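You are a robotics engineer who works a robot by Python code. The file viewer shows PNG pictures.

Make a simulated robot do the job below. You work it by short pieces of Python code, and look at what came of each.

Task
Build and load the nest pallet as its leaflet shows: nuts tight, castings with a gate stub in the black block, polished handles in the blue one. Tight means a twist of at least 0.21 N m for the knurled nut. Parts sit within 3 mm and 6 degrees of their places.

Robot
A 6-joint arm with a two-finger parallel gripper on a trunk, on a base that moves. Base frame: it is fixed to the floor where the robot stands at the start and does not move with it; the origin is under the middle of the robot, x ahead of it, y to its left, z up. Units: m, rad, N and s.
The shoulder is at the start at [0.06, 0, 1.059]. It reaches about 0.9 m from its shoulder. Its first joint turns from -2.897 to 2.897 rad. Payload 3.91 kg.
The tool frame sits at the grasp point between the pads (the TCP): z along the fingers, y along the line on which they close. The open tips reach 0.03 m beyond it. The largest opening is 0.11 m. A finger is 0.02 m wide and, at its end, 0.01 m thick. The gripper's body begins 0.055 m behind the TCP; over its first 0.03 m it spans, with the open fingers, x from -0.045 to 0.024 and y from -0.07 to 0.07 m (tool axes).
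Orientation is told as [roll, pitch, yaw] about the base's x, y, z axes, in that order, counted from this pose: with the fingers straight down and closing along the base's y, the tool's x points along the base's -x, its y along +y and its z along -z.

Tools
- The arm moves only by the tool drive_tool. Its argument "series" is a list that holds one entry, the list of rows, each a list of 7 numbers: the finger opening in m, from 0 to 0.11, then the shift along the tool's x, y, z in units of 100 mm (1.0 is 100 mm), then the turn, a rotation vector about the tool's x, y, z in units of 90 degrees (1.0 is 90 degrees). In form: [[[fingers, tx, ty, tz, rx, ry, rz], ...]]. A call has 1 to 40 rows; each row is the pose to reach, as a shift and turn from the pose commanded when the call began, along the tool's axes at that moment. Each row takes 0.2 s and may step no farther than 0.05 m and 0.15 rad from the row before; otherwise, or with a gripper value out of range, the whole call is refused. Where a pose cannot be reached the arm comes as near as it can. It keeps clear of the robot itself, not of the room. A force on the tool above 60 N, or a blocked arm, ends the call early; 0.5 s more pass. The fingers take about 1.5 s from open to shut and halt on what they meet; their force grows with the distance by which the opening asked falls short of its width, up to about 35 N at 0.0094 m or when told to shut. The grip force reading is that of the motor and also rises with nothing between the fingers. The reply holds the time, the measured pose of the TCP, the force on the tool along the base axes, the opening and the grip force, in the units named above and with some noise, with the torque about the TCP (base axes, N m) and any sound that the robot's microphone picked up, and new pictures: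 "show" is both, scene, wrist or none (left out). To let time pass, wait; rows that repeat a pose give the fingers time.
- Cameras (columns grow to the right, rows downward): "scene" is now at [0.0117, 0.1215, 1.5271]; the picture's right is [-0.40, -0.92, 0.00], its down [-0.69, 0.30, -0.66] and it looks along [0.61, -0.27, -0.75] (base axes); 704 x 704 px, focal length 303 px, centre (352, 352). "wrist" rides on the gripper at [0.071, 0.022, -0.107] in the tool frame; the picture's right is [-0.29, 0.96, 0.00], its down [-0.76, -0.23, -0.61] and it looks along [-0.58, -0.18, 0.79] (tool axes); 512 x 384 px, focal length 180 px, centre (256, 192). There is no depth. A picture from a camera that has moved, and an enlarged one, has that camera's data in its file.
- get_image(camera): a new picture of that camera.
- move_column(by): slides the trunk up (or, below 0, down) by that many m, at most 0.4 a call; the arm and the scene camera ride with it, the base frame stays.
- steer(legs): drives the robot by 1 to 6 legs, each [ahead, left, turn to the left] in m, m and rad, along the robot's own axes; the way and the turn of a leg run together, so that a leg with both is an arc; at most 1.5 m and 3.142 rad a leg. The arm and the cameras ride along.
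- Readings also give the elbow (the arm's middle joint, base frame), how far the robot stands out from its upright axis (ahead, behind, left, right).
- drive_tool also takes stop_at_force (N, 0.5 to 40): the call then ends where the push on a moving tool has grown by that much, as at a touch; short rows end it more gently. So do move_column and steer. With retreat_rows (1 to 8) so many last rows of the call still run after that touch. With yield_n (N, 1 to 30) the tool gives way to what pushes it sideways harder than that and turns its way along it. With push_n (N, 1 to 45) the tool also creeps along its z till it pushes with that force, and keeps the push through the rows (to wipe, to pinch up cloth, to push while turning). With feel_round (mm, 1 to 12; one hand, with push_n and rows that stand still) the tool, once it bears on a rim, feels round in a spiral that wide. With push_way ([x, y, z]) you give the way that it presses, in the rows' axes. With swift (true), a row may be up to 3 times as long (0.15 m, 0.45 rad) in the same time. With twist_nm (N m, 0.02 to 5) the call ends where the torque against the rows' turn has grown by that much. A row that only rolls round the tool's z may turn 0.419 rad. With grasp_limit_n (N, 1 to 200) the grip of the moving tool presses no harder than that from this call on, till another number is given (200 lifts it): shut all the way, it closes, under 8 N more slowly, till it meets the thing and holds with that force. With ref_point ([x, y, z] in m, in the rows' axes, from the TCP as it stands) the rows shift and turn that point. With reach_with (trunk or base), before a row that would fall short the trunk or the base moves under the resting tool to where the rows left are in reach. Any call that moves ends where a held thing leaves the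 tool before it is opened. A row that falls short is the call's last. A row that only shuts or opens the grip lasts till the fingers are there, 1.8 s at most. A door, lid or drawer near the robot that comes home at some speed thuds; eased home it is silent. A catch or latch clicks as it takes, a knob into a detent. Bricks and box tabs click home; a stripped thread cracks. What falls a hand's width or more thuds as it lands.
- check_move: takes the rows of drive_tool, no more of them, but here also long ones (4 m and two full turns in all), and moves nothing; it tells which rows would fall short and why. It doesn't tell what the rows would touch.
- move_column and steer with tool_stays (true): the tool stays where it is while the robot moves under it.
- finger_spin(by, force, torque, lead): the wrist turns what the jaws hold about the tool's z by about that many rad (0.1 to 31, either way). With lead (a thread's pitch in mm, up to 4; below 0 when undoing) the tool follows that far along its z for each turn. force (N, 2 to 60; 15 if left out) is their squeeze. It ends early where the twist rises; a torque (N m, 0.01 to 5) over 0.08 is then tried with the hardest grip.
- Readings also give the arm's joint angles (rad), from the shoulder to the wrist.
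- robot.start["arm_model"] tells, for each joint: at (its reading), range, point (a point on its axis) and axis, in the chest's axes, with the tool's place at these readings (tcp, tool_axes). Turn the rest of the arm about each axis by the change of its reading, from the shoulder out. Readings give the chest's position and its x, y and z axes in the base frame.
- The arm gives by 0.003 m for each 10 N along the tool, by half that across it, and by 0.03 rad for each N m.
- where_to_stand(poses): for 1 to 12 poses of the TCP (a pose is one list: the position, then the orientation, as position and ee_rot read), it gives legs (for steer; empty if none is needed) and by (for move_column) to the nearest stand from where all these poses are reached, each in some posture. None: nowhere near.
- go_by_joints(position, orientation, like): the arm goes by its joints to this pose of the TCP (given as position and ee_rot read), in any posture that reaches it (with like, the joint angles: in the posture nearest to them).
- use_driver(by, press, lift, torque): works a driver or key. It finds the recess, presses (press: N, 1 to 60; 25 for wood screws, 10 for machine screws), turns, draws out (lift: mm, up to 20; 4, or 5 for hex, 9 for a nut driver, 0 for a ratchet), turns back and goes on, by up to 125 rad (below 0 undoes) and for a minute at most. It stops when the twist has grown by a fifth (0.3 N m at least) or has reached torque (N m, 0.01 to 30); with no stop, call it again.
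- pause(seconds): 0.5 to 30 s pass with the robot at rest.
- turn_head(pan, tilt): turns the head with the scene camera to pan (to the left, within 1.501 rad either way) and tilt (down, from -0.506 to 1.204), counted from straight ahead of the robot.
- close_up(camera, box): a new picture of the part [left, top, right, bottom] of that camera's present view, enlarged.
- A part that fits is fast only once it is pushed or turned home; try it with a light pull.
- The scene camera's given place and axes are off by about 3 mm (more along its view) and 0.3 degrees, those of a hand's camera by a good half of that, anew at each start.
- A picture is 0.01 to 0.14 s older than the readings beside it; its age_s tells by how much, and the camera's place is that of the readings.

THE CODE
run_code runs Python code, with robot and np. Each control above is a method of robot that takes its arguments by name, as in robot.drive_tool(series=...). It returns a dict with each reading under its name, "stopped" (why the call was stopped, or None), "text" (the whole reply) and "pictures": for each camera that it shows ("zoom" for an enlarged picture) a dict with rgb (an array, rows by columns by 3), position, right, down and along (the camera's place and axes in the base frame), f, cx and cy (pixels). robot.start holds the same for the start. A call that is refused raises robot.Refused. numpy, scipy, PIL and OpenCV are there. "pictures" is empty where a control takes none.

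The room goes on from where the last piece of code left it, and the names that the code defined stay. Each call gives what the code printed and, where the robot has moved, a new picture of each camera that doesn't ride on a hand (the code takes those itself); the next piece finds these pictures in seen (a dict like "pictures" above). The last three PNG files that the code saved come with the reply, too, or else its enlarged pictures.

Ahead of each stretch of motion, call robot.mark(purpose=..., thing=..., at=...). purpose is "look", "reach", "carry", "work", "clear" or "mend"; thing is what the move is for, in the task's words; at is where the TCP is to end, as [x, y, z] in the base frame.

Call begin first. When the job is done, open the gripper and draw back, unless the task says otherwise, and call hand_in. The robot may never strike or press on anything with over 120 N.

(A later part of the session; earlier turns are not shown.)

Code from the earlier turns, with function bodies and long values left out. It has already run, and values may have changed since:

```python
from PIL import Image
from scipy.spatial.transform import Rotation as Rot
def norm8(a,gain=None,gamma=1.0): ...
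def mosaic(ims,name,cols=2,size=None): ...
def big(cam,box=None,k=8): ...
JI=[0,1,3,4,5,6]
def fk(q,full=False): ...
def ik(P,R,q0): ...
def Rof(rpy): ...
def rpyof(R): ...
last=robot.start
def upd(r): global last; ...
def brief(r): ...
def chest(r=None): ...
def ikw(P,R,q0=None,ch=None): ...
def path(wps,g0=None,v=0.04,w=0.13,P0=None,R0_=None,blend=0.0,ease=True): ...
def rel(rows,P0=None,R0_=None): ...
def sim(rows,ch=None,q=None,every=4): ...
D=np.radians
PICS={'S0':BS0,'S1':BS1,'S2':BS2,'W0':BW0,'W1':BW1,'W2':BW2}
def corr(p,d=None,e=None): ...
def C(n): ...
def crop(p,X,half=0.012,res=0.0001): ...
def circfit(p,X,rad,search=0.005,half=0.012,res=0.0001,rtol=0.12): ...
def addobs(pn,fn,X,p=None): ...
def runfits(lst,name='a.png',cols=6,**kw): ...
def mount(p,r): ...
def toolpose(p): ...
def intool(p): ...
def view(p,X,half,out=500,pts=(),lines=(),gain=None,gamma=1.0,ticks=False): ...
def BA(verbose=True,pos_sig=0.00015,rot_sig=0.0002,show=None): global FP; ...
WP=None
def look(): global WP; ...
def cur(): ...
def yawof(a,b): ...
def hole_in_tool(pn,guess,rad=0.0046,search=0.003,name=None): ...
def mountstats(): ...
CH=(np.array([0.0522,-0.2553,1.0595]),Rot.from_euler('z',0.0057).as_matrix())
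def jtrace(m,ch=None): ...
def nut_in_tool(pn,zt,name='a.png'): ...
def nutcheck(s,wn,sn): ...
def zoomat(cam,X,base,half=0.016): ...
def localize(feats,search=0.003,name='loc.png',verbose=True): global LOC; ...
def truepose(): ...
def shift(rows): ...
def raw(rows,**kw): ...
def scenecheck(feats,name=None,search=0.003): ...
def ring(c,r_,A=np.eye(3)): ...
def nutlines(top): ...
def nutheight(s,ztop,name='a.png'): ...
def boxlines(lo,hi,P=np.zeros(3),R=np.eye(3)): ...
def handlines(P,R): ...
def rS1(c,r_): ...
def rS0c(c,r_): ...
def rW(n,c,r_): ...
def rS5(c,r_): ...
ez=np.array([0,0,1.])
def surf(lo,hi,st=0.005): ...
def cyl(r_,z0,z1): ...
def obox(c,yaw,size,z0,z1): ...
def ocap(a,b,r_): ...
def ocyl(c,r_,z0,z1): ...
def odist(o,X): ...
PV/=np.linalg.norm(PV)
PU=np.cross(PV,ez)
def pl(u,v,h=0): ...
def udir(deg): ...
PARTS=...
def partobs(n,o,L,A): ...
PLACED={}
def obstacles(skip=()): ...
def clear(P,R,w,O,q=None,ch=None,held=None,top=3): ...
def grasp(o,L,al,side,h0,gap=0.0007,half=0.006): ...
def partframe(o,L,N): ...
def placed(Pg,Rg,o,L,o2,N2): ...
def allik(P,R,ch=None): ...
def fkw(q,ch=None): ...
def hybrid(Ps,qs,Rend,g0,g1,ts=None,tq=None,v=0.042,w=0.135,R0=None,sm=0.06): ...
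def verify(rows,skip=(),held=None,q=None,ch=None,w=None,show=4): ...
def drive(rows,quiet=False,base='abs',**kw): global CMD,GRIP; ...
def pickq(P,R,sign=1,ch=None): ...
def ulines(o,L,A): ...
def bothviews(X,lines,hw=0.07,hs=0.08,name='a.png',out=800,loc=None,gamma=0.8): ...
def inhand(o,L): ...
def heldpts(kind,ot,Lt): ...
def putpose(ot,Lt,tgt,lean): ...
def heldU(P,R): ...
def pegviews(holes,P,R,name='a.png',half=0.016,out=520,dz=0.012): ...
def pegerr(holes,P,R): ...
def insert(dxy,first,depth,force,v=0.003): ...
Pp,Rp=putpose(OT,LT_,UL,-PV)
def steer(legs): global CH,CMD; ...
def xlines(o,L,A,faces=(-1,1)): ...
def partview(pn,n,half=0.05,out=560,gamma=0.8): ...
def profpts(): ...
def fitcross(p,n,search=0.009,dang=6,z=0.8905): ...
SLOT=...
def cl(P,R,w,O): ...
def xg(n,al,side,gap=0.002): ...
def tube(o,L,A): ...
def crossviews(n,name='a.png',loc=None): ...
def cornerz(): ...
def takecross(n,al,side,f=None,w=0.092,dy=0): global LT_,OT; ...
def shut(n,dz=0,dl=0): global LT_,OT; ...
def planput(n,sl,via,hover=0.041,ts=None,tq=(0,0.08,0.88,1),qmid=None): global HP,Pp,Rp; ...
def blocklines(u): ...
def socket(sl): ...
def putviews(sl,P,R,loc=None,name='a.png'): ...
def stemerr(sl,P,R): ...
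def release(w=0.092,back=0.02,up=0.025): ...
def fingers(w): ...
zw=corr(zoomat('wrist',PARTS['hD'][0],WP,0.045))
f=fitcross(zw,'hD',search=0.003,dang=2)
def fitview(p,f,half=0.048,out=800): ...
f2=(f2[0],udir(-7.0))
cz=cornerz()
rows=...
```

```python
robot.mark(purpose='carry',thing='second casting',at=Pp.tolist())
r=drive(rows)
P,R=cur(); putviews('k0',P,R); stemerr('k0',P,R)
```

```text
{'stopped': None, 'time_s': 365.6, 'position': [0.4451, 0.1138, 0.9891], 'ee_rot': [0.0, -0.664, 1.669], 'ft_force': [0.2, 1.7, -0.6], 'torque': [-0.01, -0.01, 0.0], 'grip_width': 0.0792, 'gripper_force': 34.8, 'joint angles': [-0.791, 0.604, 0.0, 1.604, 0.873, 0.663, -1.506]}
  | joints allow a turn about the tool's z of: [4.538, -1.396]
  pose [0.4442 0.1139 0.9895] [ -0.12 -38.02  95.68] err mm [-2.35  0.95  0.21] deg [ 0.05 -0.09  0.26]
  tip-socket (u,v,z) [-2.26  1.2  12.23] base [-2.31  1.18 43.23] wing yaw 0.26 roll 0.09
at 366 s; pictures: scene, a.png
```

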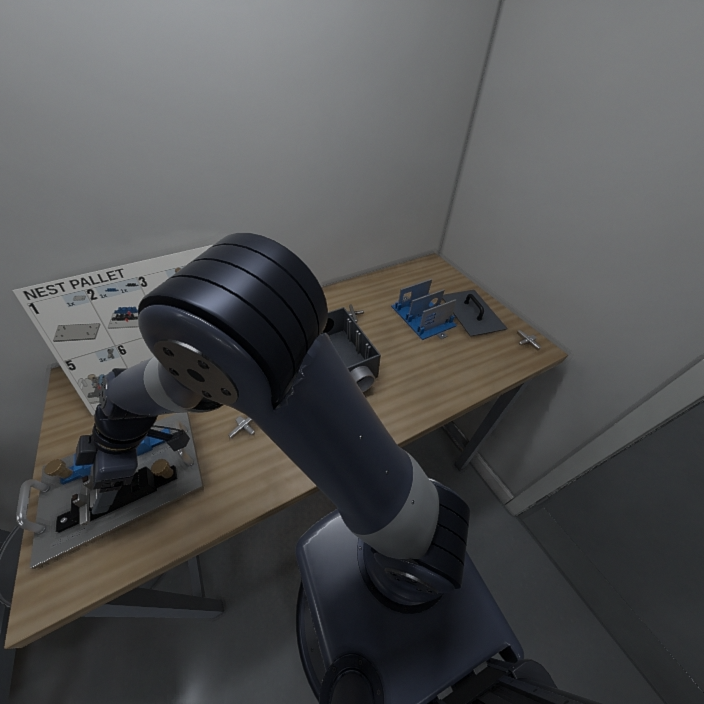

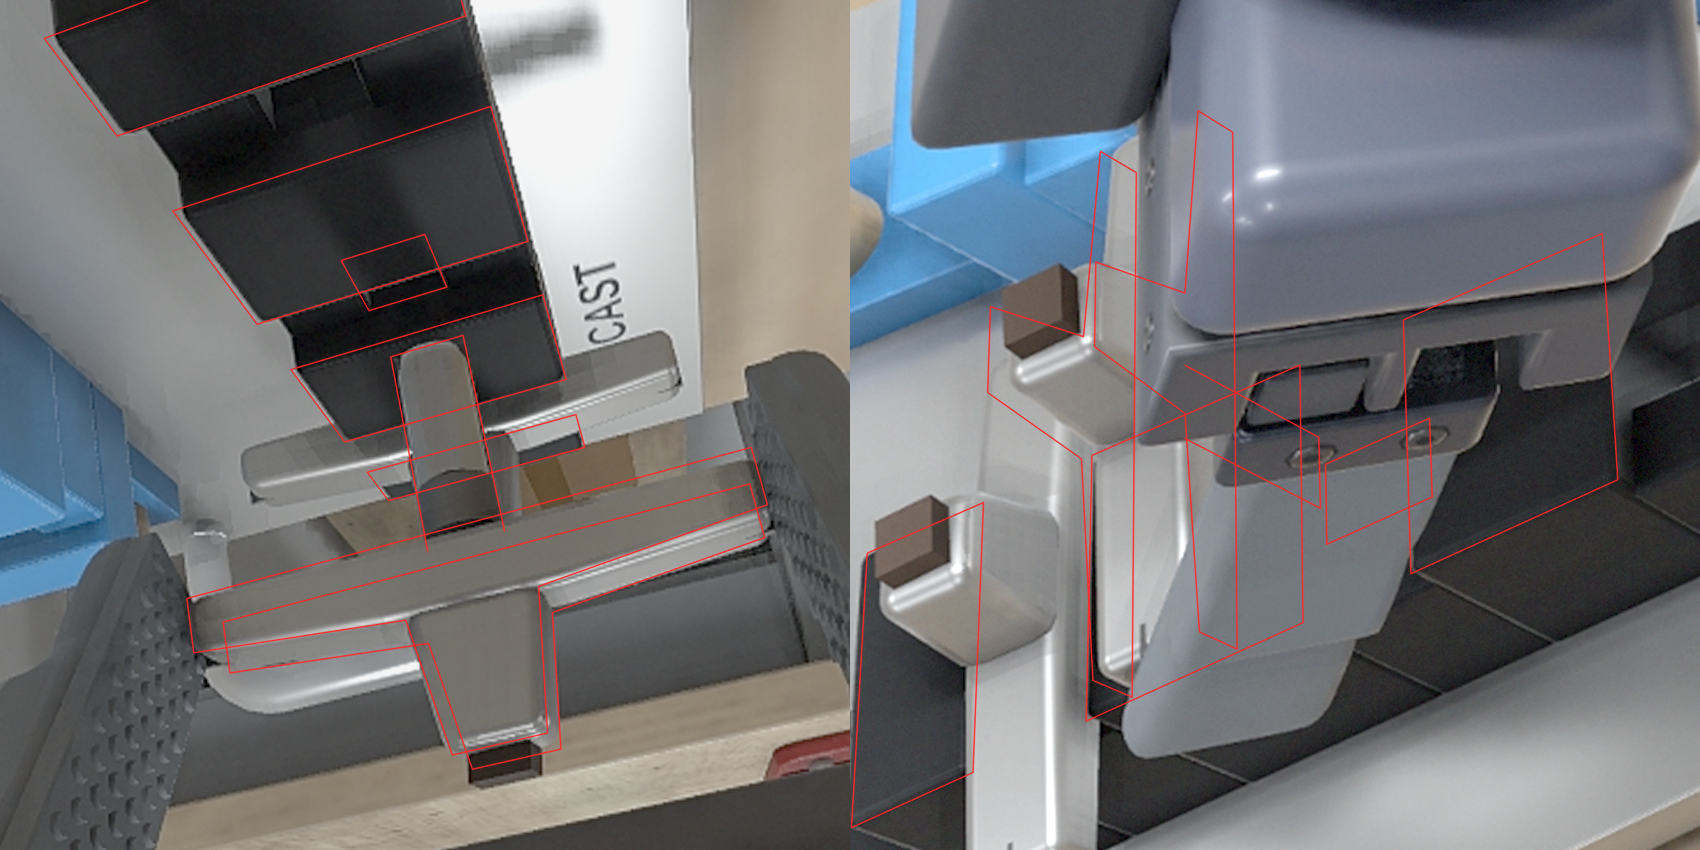

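```python
d=0.0017*PU-0.0007*PV
r=insert(d[:2],0.006,0.047,5,v=0.005)
P,R=cur(); putviews('k0',P,R); stemerr('k0',P,R)
```

```text
{'stopped': "stopped in row 11: the force on the tool changed by as much as was asked; the commanded pose now lies on the row's line, as far along as the tool got", 'time_s': 368.4, 'position': [0.4482, 0.1123, 0.9513], 'ee_rot': [-0.001, -0.664, 1.668], 'ft_force': [0.0, 0.4, -0.4], 'torque': [-0.01, -0.02, 0.03], 'grip_width': 0.0792, 'gripper_force': 34.5, 'joint angles': [-0.782, 0.679, 0.0, 1.623, 0.976, 0.611, -1.641]}
  | joints allow a turn about the tool's z of: [4.538, -1.396]
  pose [0.4478 0.1126 0.952 ] [ -0.06 -38.02  95.6 ] err mm [ 1.8  -0.78  9.57] deg [-0.01  0.04 -0.04]
  tip-socket (u,v,z) [  1.13  -0.45 -25.21] base [ 1.11 -0.47  5.79] wing yaw 0.22 roll 0.05
at 368 s; pictures: scene, a.png
```

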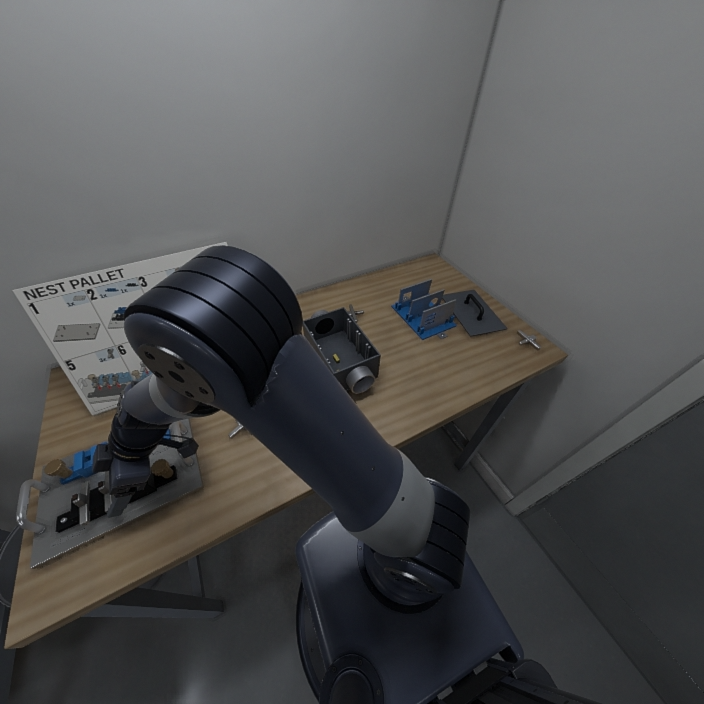

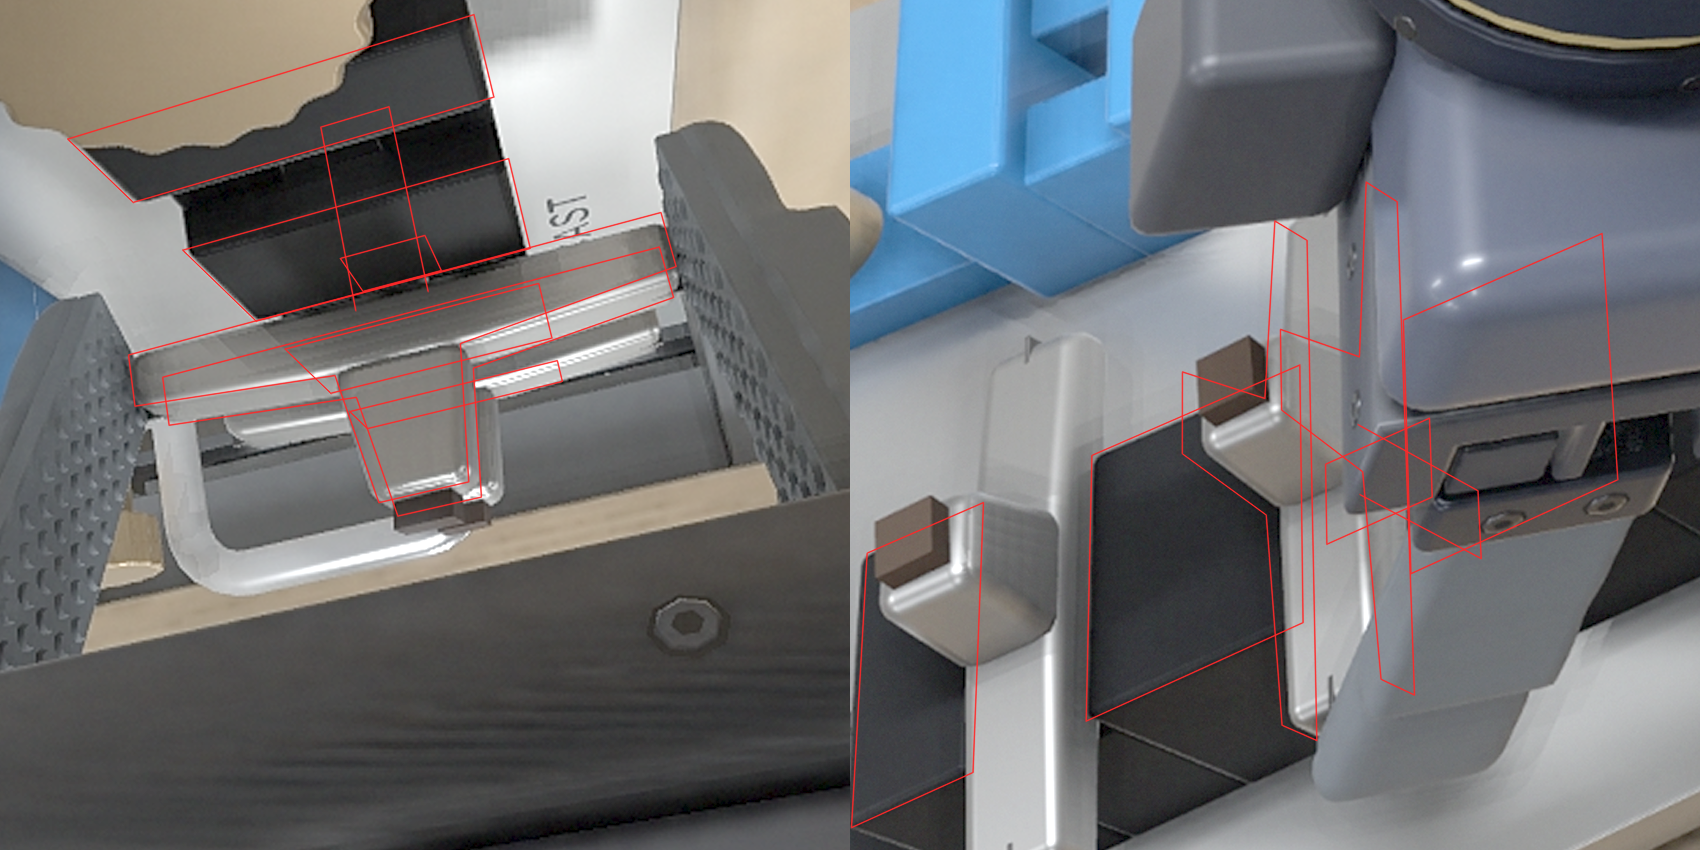

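```python
d=-0.0006*PU+0.0011*PV
r=insert(d[:2],-0.0003,0.010,5,v=0.002)
P,R=cur(); putviews('k0',P,R); stemerr('k0',P,R)
```

```text
{'stopped': "stopped in row 7: the force on the tool changed by as much as was asked; the commanded pose now lies on the row's line, as far along as the tool got", 'time_s': 370.2, 'position': [0.4443, 0.1141, 0.9471], 'ee_rot': [-0.001, -0.664, 1.666], 'ft_force': [0.1, 0.2, 0.0], 'torque': [-0.02, -0.03, -0.01], 'grip_width': 0.0792, 'gripper_force': 34.4, 'joint angles': [-0.785, 0.689, 0.0, 1.627, 0.993, 0.6, -1.658]}
  | joints allow a turn about the tool's z of: [4.538, -1.222]
  pose [0.4463 0.1144 0.9467] [ -0.06 -38.    95.58] err mm [-0.75  0.74  4.66] deg [-0.02  0.   -0.02]
  tip-socket (u,v,z) [ -0.14   1.45 -30.55] base [-0.17  1.44  0.45] wing yaw 0.20 roll 0.05
at 370 s; pictures: scene, a.png
```

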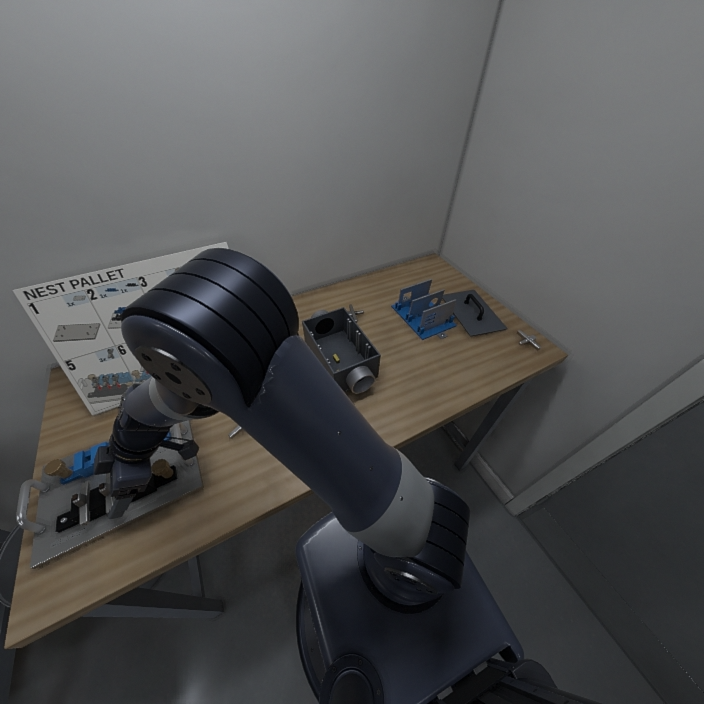

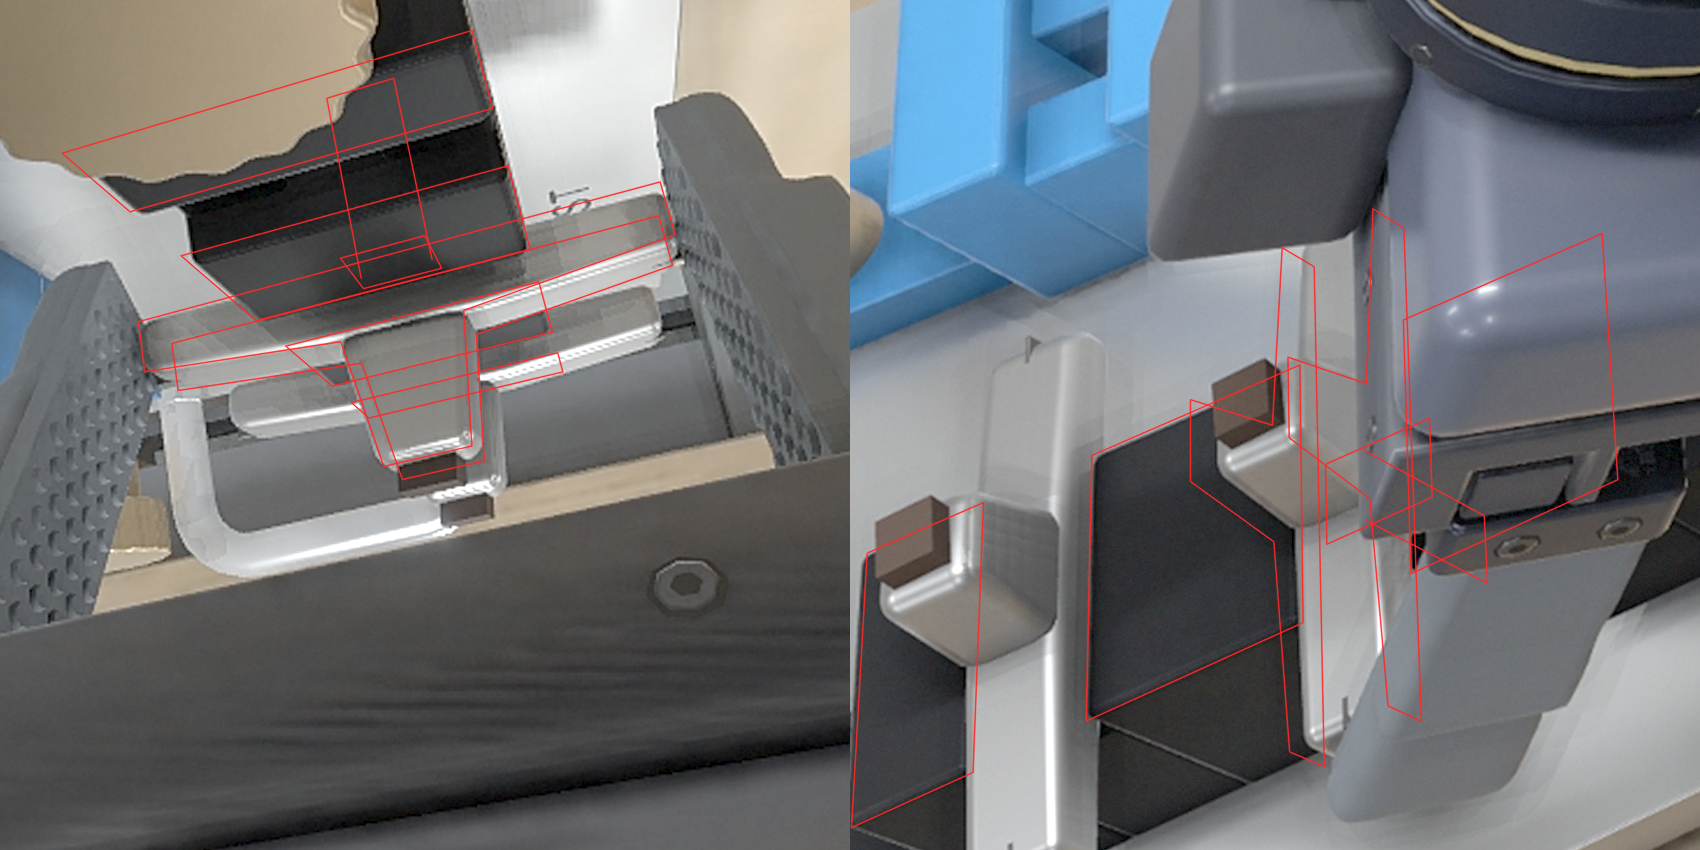

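```python
PLACED['hD']=SLOT['k0']; PARTS.pop('hD')
rowsA=release(); Pc,Rc,_=rowsA[-1]; qc,_=ikw(Pc,Rc,last['joint angles'],CH)
Pg,Rg=grasp(*PARTS['hE'],0,1,0.014,gap=0.003); Ppre=Pg+[0,0,0.022]; qg=pickq(Ppre,Rg)
def toE(Pc,Rc,qc): return hybrid([Pc,Pc+[0.01,-0.04,0.05],(0.6,-0.25,1.06),Ppre+[-0.03,0.02,0.11],Ppre+[0,0,0.06],Ppre],[qc,qg,qg],Rg,0.092,0.094,ts=[0,0.08,0.5,0.8,0.9,1],tq=[0,0.75,1],R0=Rc,sm=0.04)
verify(rowsA[1:]+toE(Pc,Rc,qc)+[(Pg,Rg,0.094)],['hE'],show=7)
SP=(np.array([0.615,-0.225,0.885]),udir(-92))
O=obstacles(['hE'])
for al in(0,30,55):
    P2,R2=grasp(*SP,D(al),1,0.014 if al==0 else 0.003,gap=0.002); print(al,cl(P2,R2,0.094,O),[q[JI].round(2) for q in allik(P2,R2) if q[5]>0])
```

```text
rows 25 max joint step 0.15 min|j6| 0.62 end q [ 0.28  1.16  0.68  0.    1.31 -1.66] [((6.9, 0), ('fing', 'hDw')), ((17.5, 0), ('fing', 'blue')), ((21.1, 24), ('body', 'box')), ((25.9, 0), ('fing', 'black')), ((27.3, 20), ('fing', 'box')), ((32.5, 0), ('fing', 'hBw')), ((36.8, 0), ('fing', 'plate'))]
0 [(30.2, 'fing', 'leaflet'), (31.0, 'cam', 'box'), (66.5, 'wrist', 'box')] [array([-0.21,  0.75,  1.48, -0.  ,  0.91, -1.32])]
30 [(30.9, 'fing', 'leaflet'), (58.1, 'lump', 'table'), (59.6, 'body', 'leaflet')] [array([-0.42,  0.88,  1.34, -0.5 ,  1.22, -0.87])]
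55 [(22.1, 'lump', 'table'), (27.3, 'fing', 'leaflet'), (39.3, 'body', 'hAw')] [array([-0.54,  1.08,  1.17, -0.75,  1.56, -0.71])]
at 370 s; pictures: none, as the robot has not moved
```

```python
robot.mark(purpose='clear',thing='second casting',at=Pc.tolist())
r=drive(rowsA,base='rel',quiet=True); Pc,Rc=cur()
robot.mark(purpose='reach',thing='third casting',at=Pg.tolist())
r=drive(toE(Pc,Rc,np.array(last['joint angles'])))
zw=corr(zoomat('wrist',PARTS['hE'][0],WP,0.045)); f=fitcross(zw,'hE',search=0.003,dang=2); print((f[0]-PARTS['hE'][0])*1000,np.degrees(np.arctan2(f[1][1],f[1][0])))
mosaic([fitview(zw,PARTS['hE'],out=650),fitview(zw,f,out=650)],'a.png')
PICS['S24']=big('scene',[0,440,176,616])
Image.fromarray(view(C('S24'),SLOT['k0']+[0,0,0.005],0.08,800,lines=xlines(SLOT['k+'],-ez,PU)+xlines(SLOT['k0'],-ez,PU),gamma=0.7)['rgb']).save('b.png')
```

```text
{'stopped': None, 'time_s': 376.8, 'position': [0.7671, -0.4957, 0.9334], 'ee_rot': [-0.002, 0.0, 1.389], 'ft_force': [0.9, 0.5, -0.3], 'torque': [-0.01, 0.05, -0.04], 'grip_width': 0.0933, 'gripper_force': 0.1, 'joint angles': [0.279, 1.124, 0.0, 0.67, 0.0, 1.346, -1.663]}
  | joints allow a turn about the tool's z of: [4.538, -1.222]
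  pose [ 0.7671 -0.4944  0.9344] [-0.05  0.07 79.62] err mm [-0.59 -0.74  0.43] deg [-0.08 -0.04  0.04]
[2.2995 2.1414 0.    ] -99.95107154763231
at 377 s; pictures: scene, a.png, b.png
```

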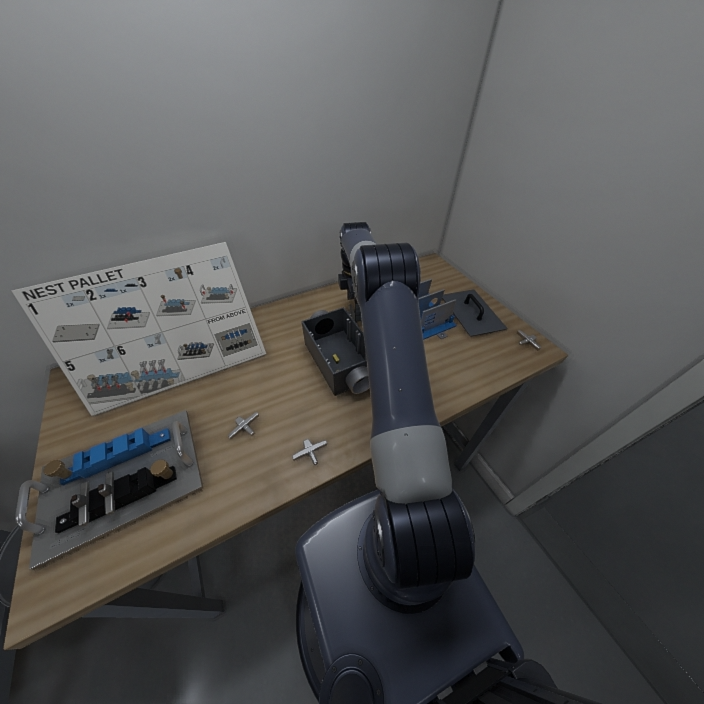

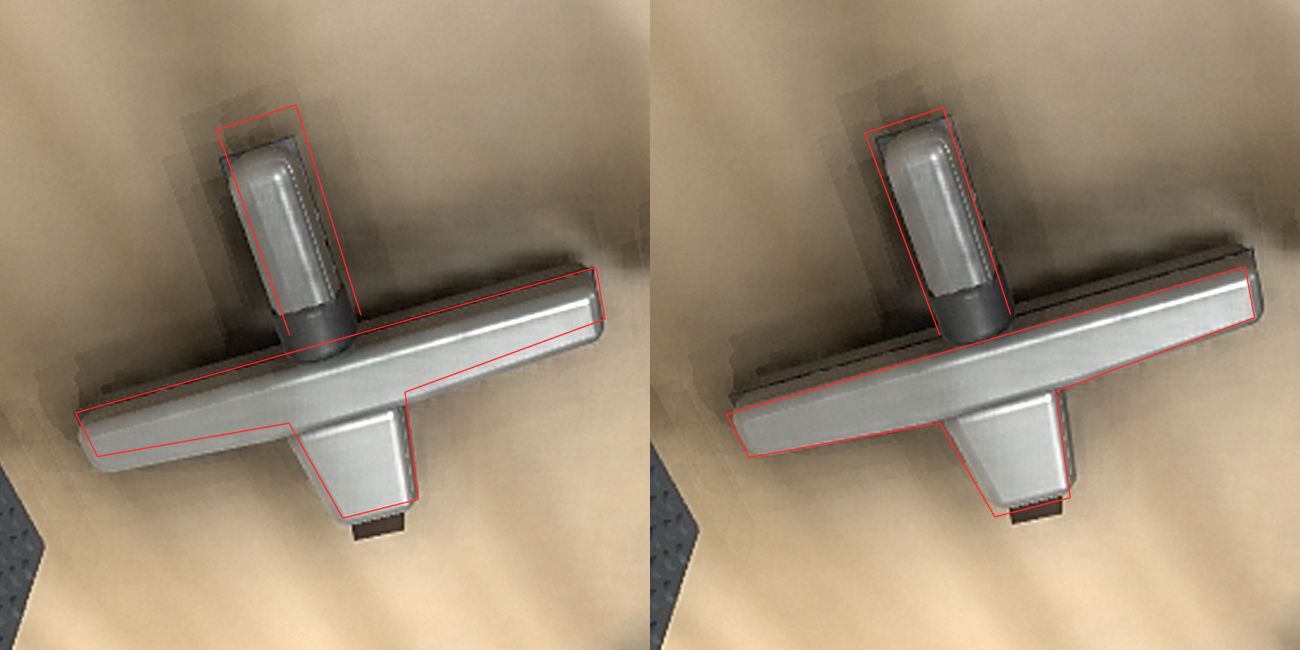

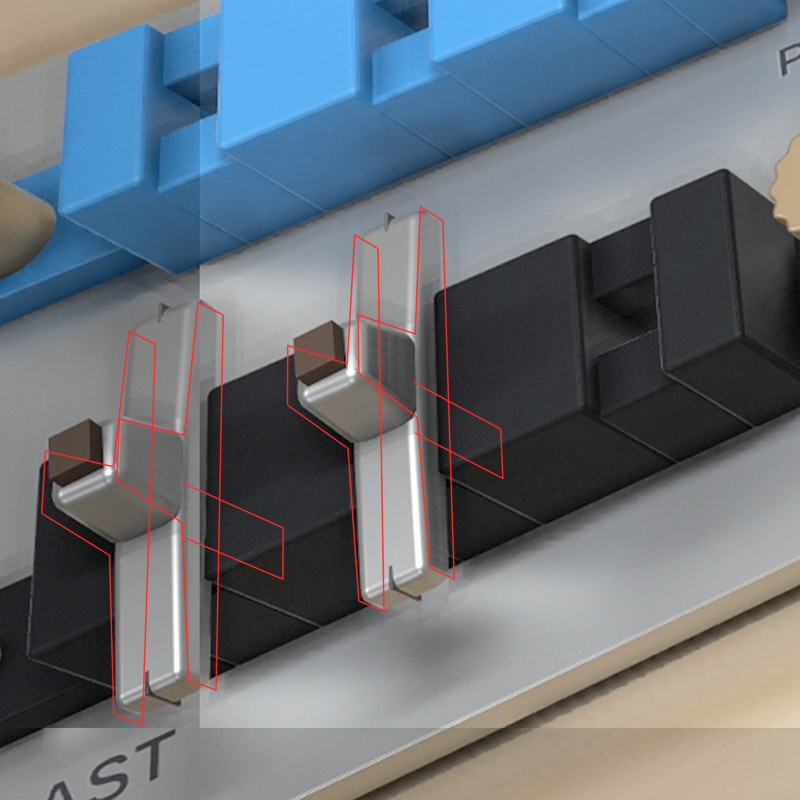

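```python
PARTS['hE']=(f[0]-[0.0008,0,0],f[1]); o,L=PARTS['hE']
Pg,Rg=grasp(o,L,0,1,0.014,gap=0.0028)
r=drive(path([(Pg,Rg,0.092)],v=0.008)+[(Pg,Rg,0.0)],base='rel'); print(cornerz()); assert 0.076<r['grip_width']<0.082
OT,LT_=inhand(o,L); P,R=cur(); HP=heldpts('X',OT,LT_)
o2,L2=SP; M=Rot.from_euler('z',np.arctan2(L2[1],L2[0])-np.arctan2(L[1],L[0])).as_matrix(); R2=M@R; P2=o2-R2@OT; P2[2]=P[2]+0.0003
rows=path([(P+[0,-0.003,0.07],R,0),(P+[-0.03,0.01,0.135],R,0),(P2+[0.02,-0.05,0.135],R2,0),(P2+[0,0,0.07],R2,0),(P2+[0,0,0.008],R2,0)],v=0.04,blend=0.7); rows+=[(P2+[0,0,0.003],R2,0),(P2,R2,0)]
verify(rows,['hE'],held=HP,w=0.079,show=6)
```

```text
{'stopped': None, 'time_s': 379.0, 'position': [0.77, -0.4931, 0.9115], 'ee_rot': [0.002, -0.003, 1.397], 'ft_force': [-0.3, 0.3, -0.3], 'torque': [-0.03, -0.03, 0.01], 'grip_width': 0.079, 'gripper_force': 34.4, 'joint angles': [0.276, 1.161, 0.0, 0.667, 0.005, 1.314, -1.667]}
  | joints allow a turn about the tool's z of: [4.538, -1.222]
  pose [ 0.7693 -0.4923  0.9117] [ 0.1  -0.19 80.04] err mm [ 0.16 -0.71 -0.1 ] deg [ 0.21  0.07 -0.01]
[np.float64(0.8816), np.float64(0.8818)]
rows 18 max joint step 0.12 min|j6| 0.91 end q [-0.21  0.75  1.48  0.    0.91 -1.32] [((0.2, 17), ('held', 'table')), ((23.0, 0), ('body', 'box')), ((31.3, 17), ('cam', 'box')), ((32.4, 10), ('held', 'box')), ((32.8, 2), ('fing', 'box')), ((37.7, 17), ('fing', 'leaflet'))]
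at 379 s; pictures: scene
```

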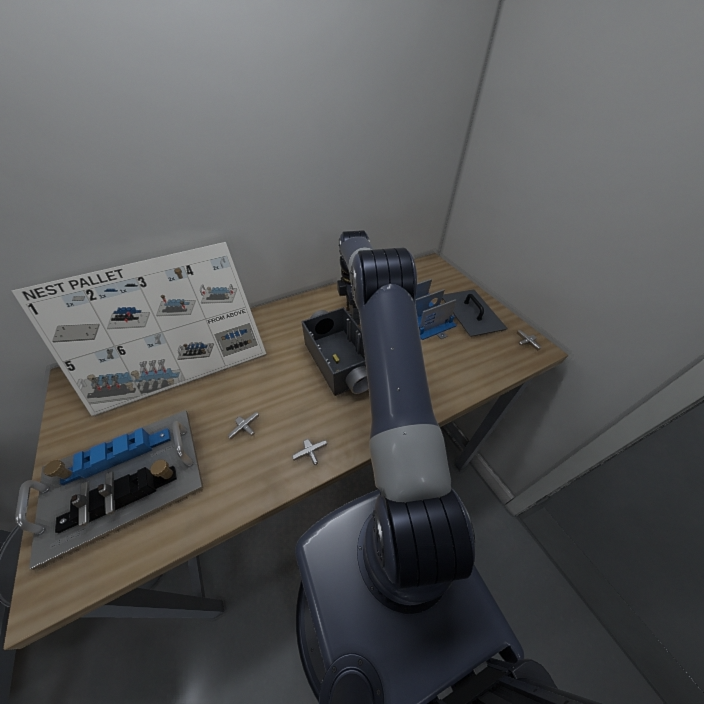

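```python
robot.mark(purpose='carry',thing='third casting',at=P2.tolist())
r=drive(rows); print(cornerz())
def retilt(n,al=55):
    P,R=cur(); PARTS[n]=(np.r_[(P+R@OT)[:2],0.885],udir(np.degrees(np.arctan2(*(R@LT_)[1::-1]))))
    o,L=PARTS[n]; rows=[(P,R,0.094)]; als=np.linspace(0,al,9)[1:]
    for k,a in enumerate(als):
        Pk,Rk=grasp(o,L,D(a),1,0.014-0.011*(k+1)/8,gap=0.006); rows.append((Pk,Rk,0.094))
    Pg,Rg=xg(n,al,1,gap=0.0028); rows.append((Pg,Rg,0.094)); verify(rows,[n])
    robot.mark(purpose='reach',thing='the same handle, by a slanted grip',at=Pg.tolist())
    r=drive(rows); print(cornerz())
    zw=corr(zoomat('wrist',o,WP,0.045)); f=fitcross(zw,n,search=0.004,dang=3); print((f[0]-o)*1000,np.degrees(np.arctan2(f[1][1],f[1][0])),np.degrees(np.arctan2(L[1],L[0])))
    PARTS[n]=f; crossviews(n); Pg,Rg=xg(n,al,1,gap=0.0022); print('hand - wanted (wing,stem,z) mm',((cur()[0]-Pg)@np.array([np.cross(f[1],ez),f[1],ez]).T*1000).round(1))
retilt('hE')
```

```text
{'stopped': None, 'time_s': 383.1, 'position': [0.6169, -0.2227, 0.912], 'ee_rot': [0.002, -0.008, 1.53], 'ft_force': [-0.6, -0.2, -1.0], 'torque': [-0.01, 0.02, -0.02], 'grip_width': 0.079, 'gripper_force': 34.5, 'joint angles': [-0.204, 0.747, 0.0, 1.482, 0.01, 0.913, -1.326]}
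  | joints allow a turn about the tool's z of: [4.189, -1.571]
  pose [ 0.6162 -0.2229  0.9113] [ 0.17 -0.33 87.75] err mm [ 1.04 -1.2  -0.75] deg [ 0.14  0.06 -0.24]
[np.float64(0.8811), np.float64(0.8813)]
rows 10 max joint step 0.15 min|j6| 0.91 end q [-0.54  1.08  1.17 -0.75  1.57 -0.71] [((22.9, 9), ('lump', 'table')), ((26.9, 9), ('fing', 'leaflet')), ((29.9, 0), ('cam', 'box')), ((40.1, 9), ('body', 'table'))]
{'stopped': None, 'time_s': 386.0, 'position': [0.6169, -0.2077, 0.9069], 'ee_rot': [-0.004, 0.96, 1.528], 'ft_force': [0.4, 0.6, -0.7], 'torque': [0.0, 0.02, 0.01], 'grip_width': 0.0941, 'gripper_force': 0.2, 'joint angles': [-0.538, 1.075, 0.0, 1.169, -0.754, 1.564, -0.709]}
  | joints allow a turn about the tool's z of: [3.665, -2.269]
  pose [ 0.6178 -0.2067  0.905 ] [-0.15 54.92 87.67] err mm [ 0.94 -1.7  -2.2 ] deg [ 0.07 -0.09  0.04]
[np.float64(0.8796), np.float64(0.8795)]
[-1.5355 -0.4295  0.    ] -91.01661233233213 -92.25056924243367
hand - wanted (wing,stem,z) mm [-3.   1.2 -1.6]
at 386 s; pictures: scene, a.png
```

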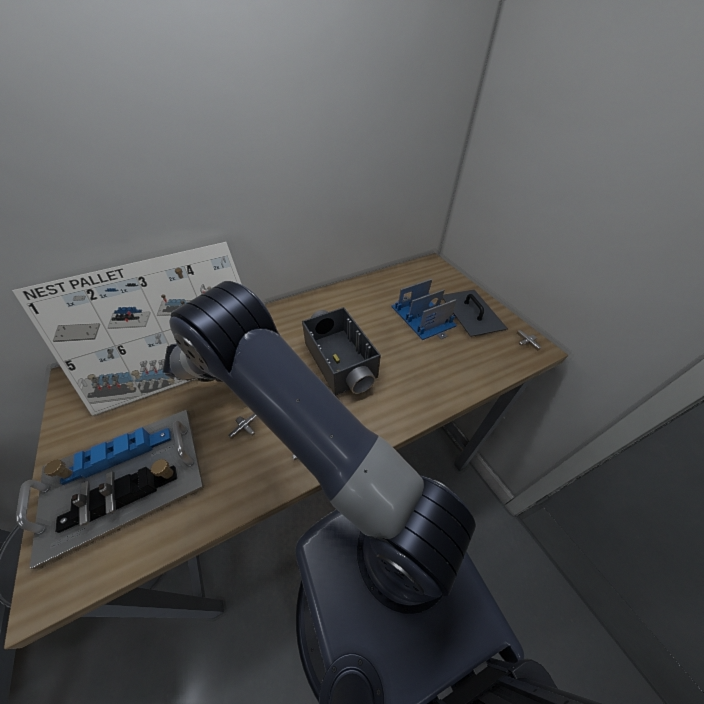

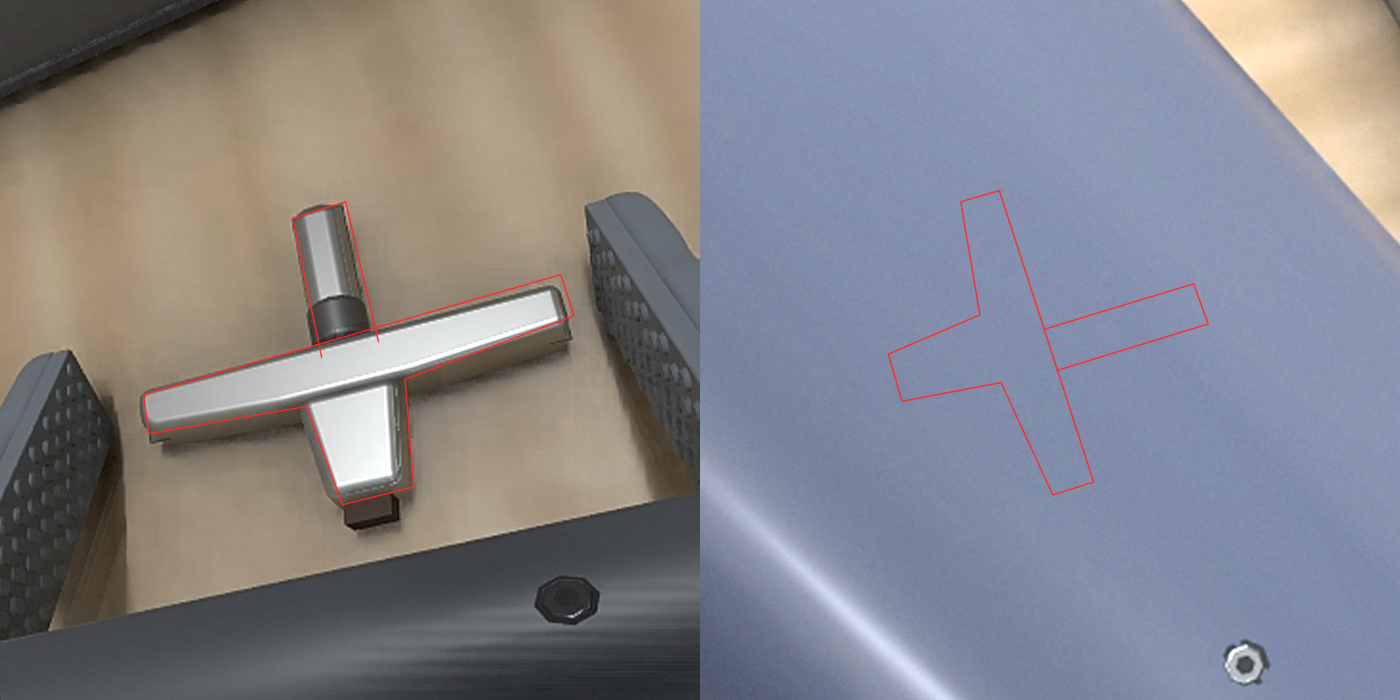

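```python
r=shut('hE'); assert 0.076<r['grip_width']<0.082
def fixN():
    global OT
    dz=max(0,0.8803-np.mean(cornerz())); OT=OT-cur()[1].T@ez*dz; OT[1]=0; print('N fix',dz*1000)
fixN()
rows=planput('hE','k-',lambda P,Ph:[P+[-0.03,0.03,0.10],Ph+[0.025,-0.07,0.05]],hover=0.043,ts=[0,0.1,0.35,0.75,0.9,1])
robot.mark(purpose='carry',thing='third casting',at=Pp.tolist())
```

```text
{'stopped': None, 'time_s': 387.2, 'position': [0.6158, -0.2061, 0.907], 'ee_rot': [-0.002, 0.964, 1.532], 'ft_force': [1.2, 0.3, -0.2], 'torque': [0.04, -0.01, 0.0], 'grip_width': 0.0792, 'gripper_force': 35.0, 'joint angles': [-0.539, 1.075, 0.0, 1.169, -0.754, 1.567, -0.709]}
  | mean force: [-0.12, -0.02, 0.28] | joints allow a turn about the tool's z of: [3.665, -2.269]
  pose [ 0.6166 -0.2062  0.9067] [-0.11 55.14 87.66] err mm [-1.21  0.54  1.67] deg [-0.21  0.03 -0.05]
corner [np.float64(0.8814), np.float64(0.8813)]
wing offset in tool y 1.6639594467611551
in hand [-0.006   0.      0.0292] [0.5716 0.     0.8205]
N fix 0
rows 16 max joint step 0.16 min|j6| 0.69 end q [-0.73  0.55  1.67  0.8   0.69 -1.5 ] [((6.0, 15), ('held', 'black')), ((19.4, 0), ('held', 'table')), ((26.1, 13), ('held', 'nut2')), ((28.0, 14), ('held', 'hDs')), ((28.2, 15), ('held', 'hDw')), ((30.7, 11), ('held', 'U1c')), ((33.2, 15), ('fing', 'black'))]
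at 387 s; pictures: scene, a.png
```

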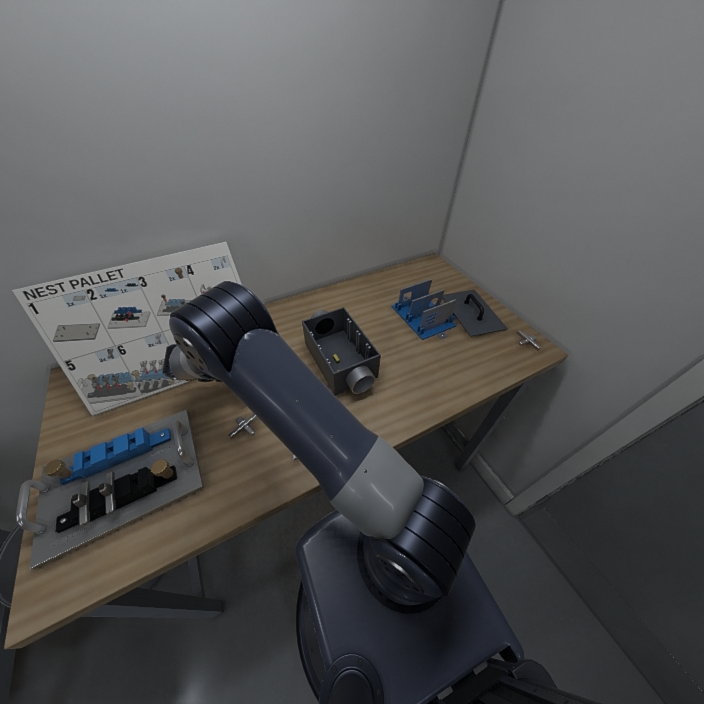

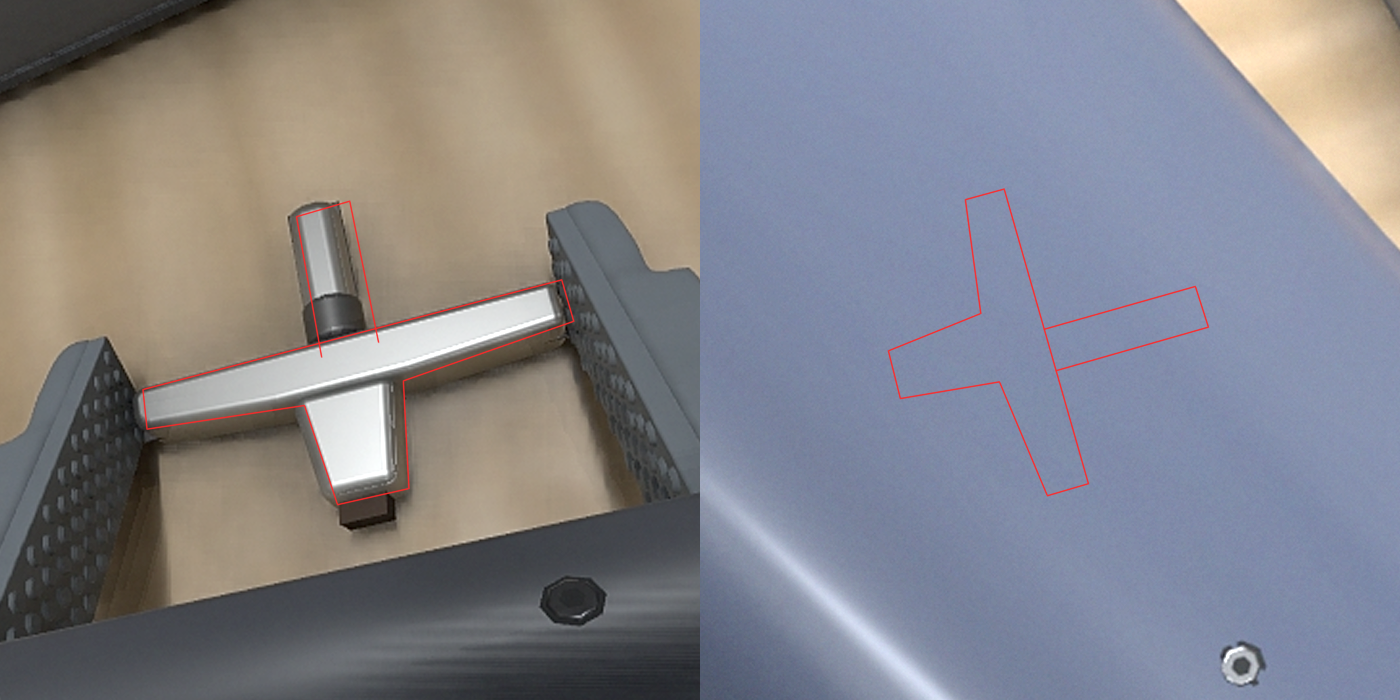

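```python
r=drive(rows)
P,R=cur(); putviews('k-',P,R); stemerr('k-',P,R)
```

```text
{'stopped': None, 'time_s': 390.8, 'position': [0.4494, 0.0725, 0.9898], 'ee_rot': [-0.001, -0.609, 1.666], 'ft_force': [-0.7, 0.0, -1.0], 'torque': [0.02, -0.03, 0.03], 'grip_width': 0.0792, 'gripper_force': 34.0, 'joint angles': [-0.728, 0.55, 0.0, 1.669, 0.799, 0.696, -1.503]}
  | joints allow a turn about the tool's z of: [4.363, -1.396]
  pose [0.4497 0.0733 0.9906] [  0.11 -34.95  95.38] err mm [-0.73  1.09  1.1 ] deg [0.08 0.1  0.1 ]
  tip-socket (u,v,z) [-0.75  1.24 13.13] base [-0.7   1.19 44.13] wing yaw 0.10 roll -0.09
at 391 s; pictures: scene, a.png
```

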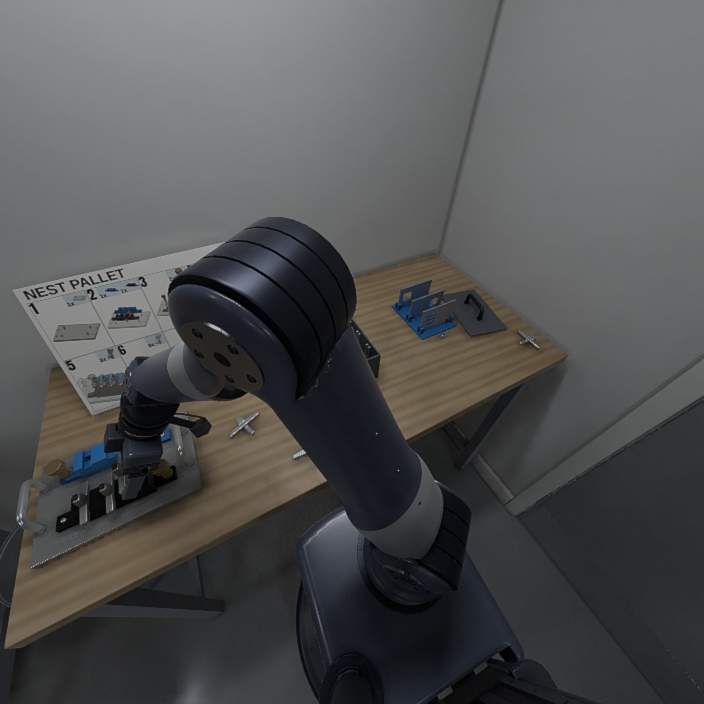

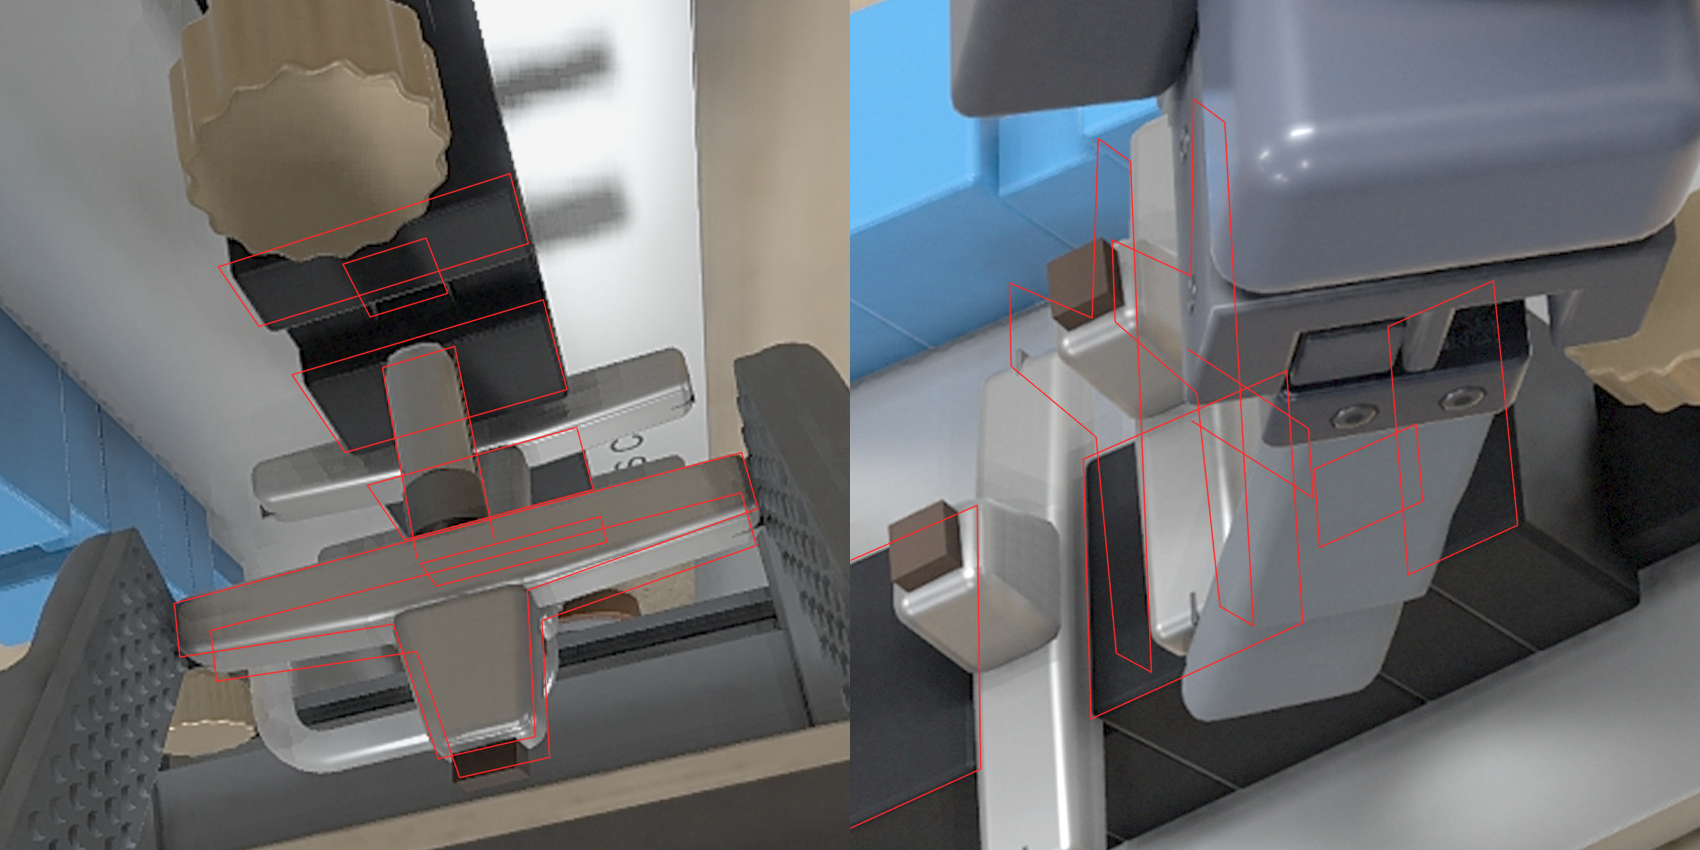

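```python
d=0.0*PU+0.0009*PV
r=insert(d[:2],0.005,0.048,5,v=0.005)
P,R=cur(); putviews('k-',P,R); stemerr('k-',P,R)
```

```text
{'stopped': "stopped in row 11: the force on the tool changed by as much as was asked; the commanded pose now lies on the row's line, as far along as the tool got", 'time_s': 393.7, 'position': [0.4514, 0.0726, 0.947], 'ee_rot': [-0.005, -0.609, 1.671], 'ft_force': [0.2, -1.5, -0.5], 'torque': [0.0, -0.02, -0.01], 'grip_width': 0.0792, 'gripper_force': 34.8, 'joint angles': [-0.731, 0.639, 0.0, 1.691, 0.909, 0.62, -1.642]}
  | joints allow a turn about the tool's z of: [4.538, -1.396]
  pose [0.4501 0.0741 0.9467] [ -0.09 -34.95  95.64] err mm [ 0.5  -0.06  4.05] deg [ 0.01 -0.16  0.15]
  tip-socket (u,v,z) [ -0.16   2.03 -30.82] base [-0.2   1.98  0.18] wing yaw 0.25 roll 0.07
at 394 s; pictures: scene, a.png
```

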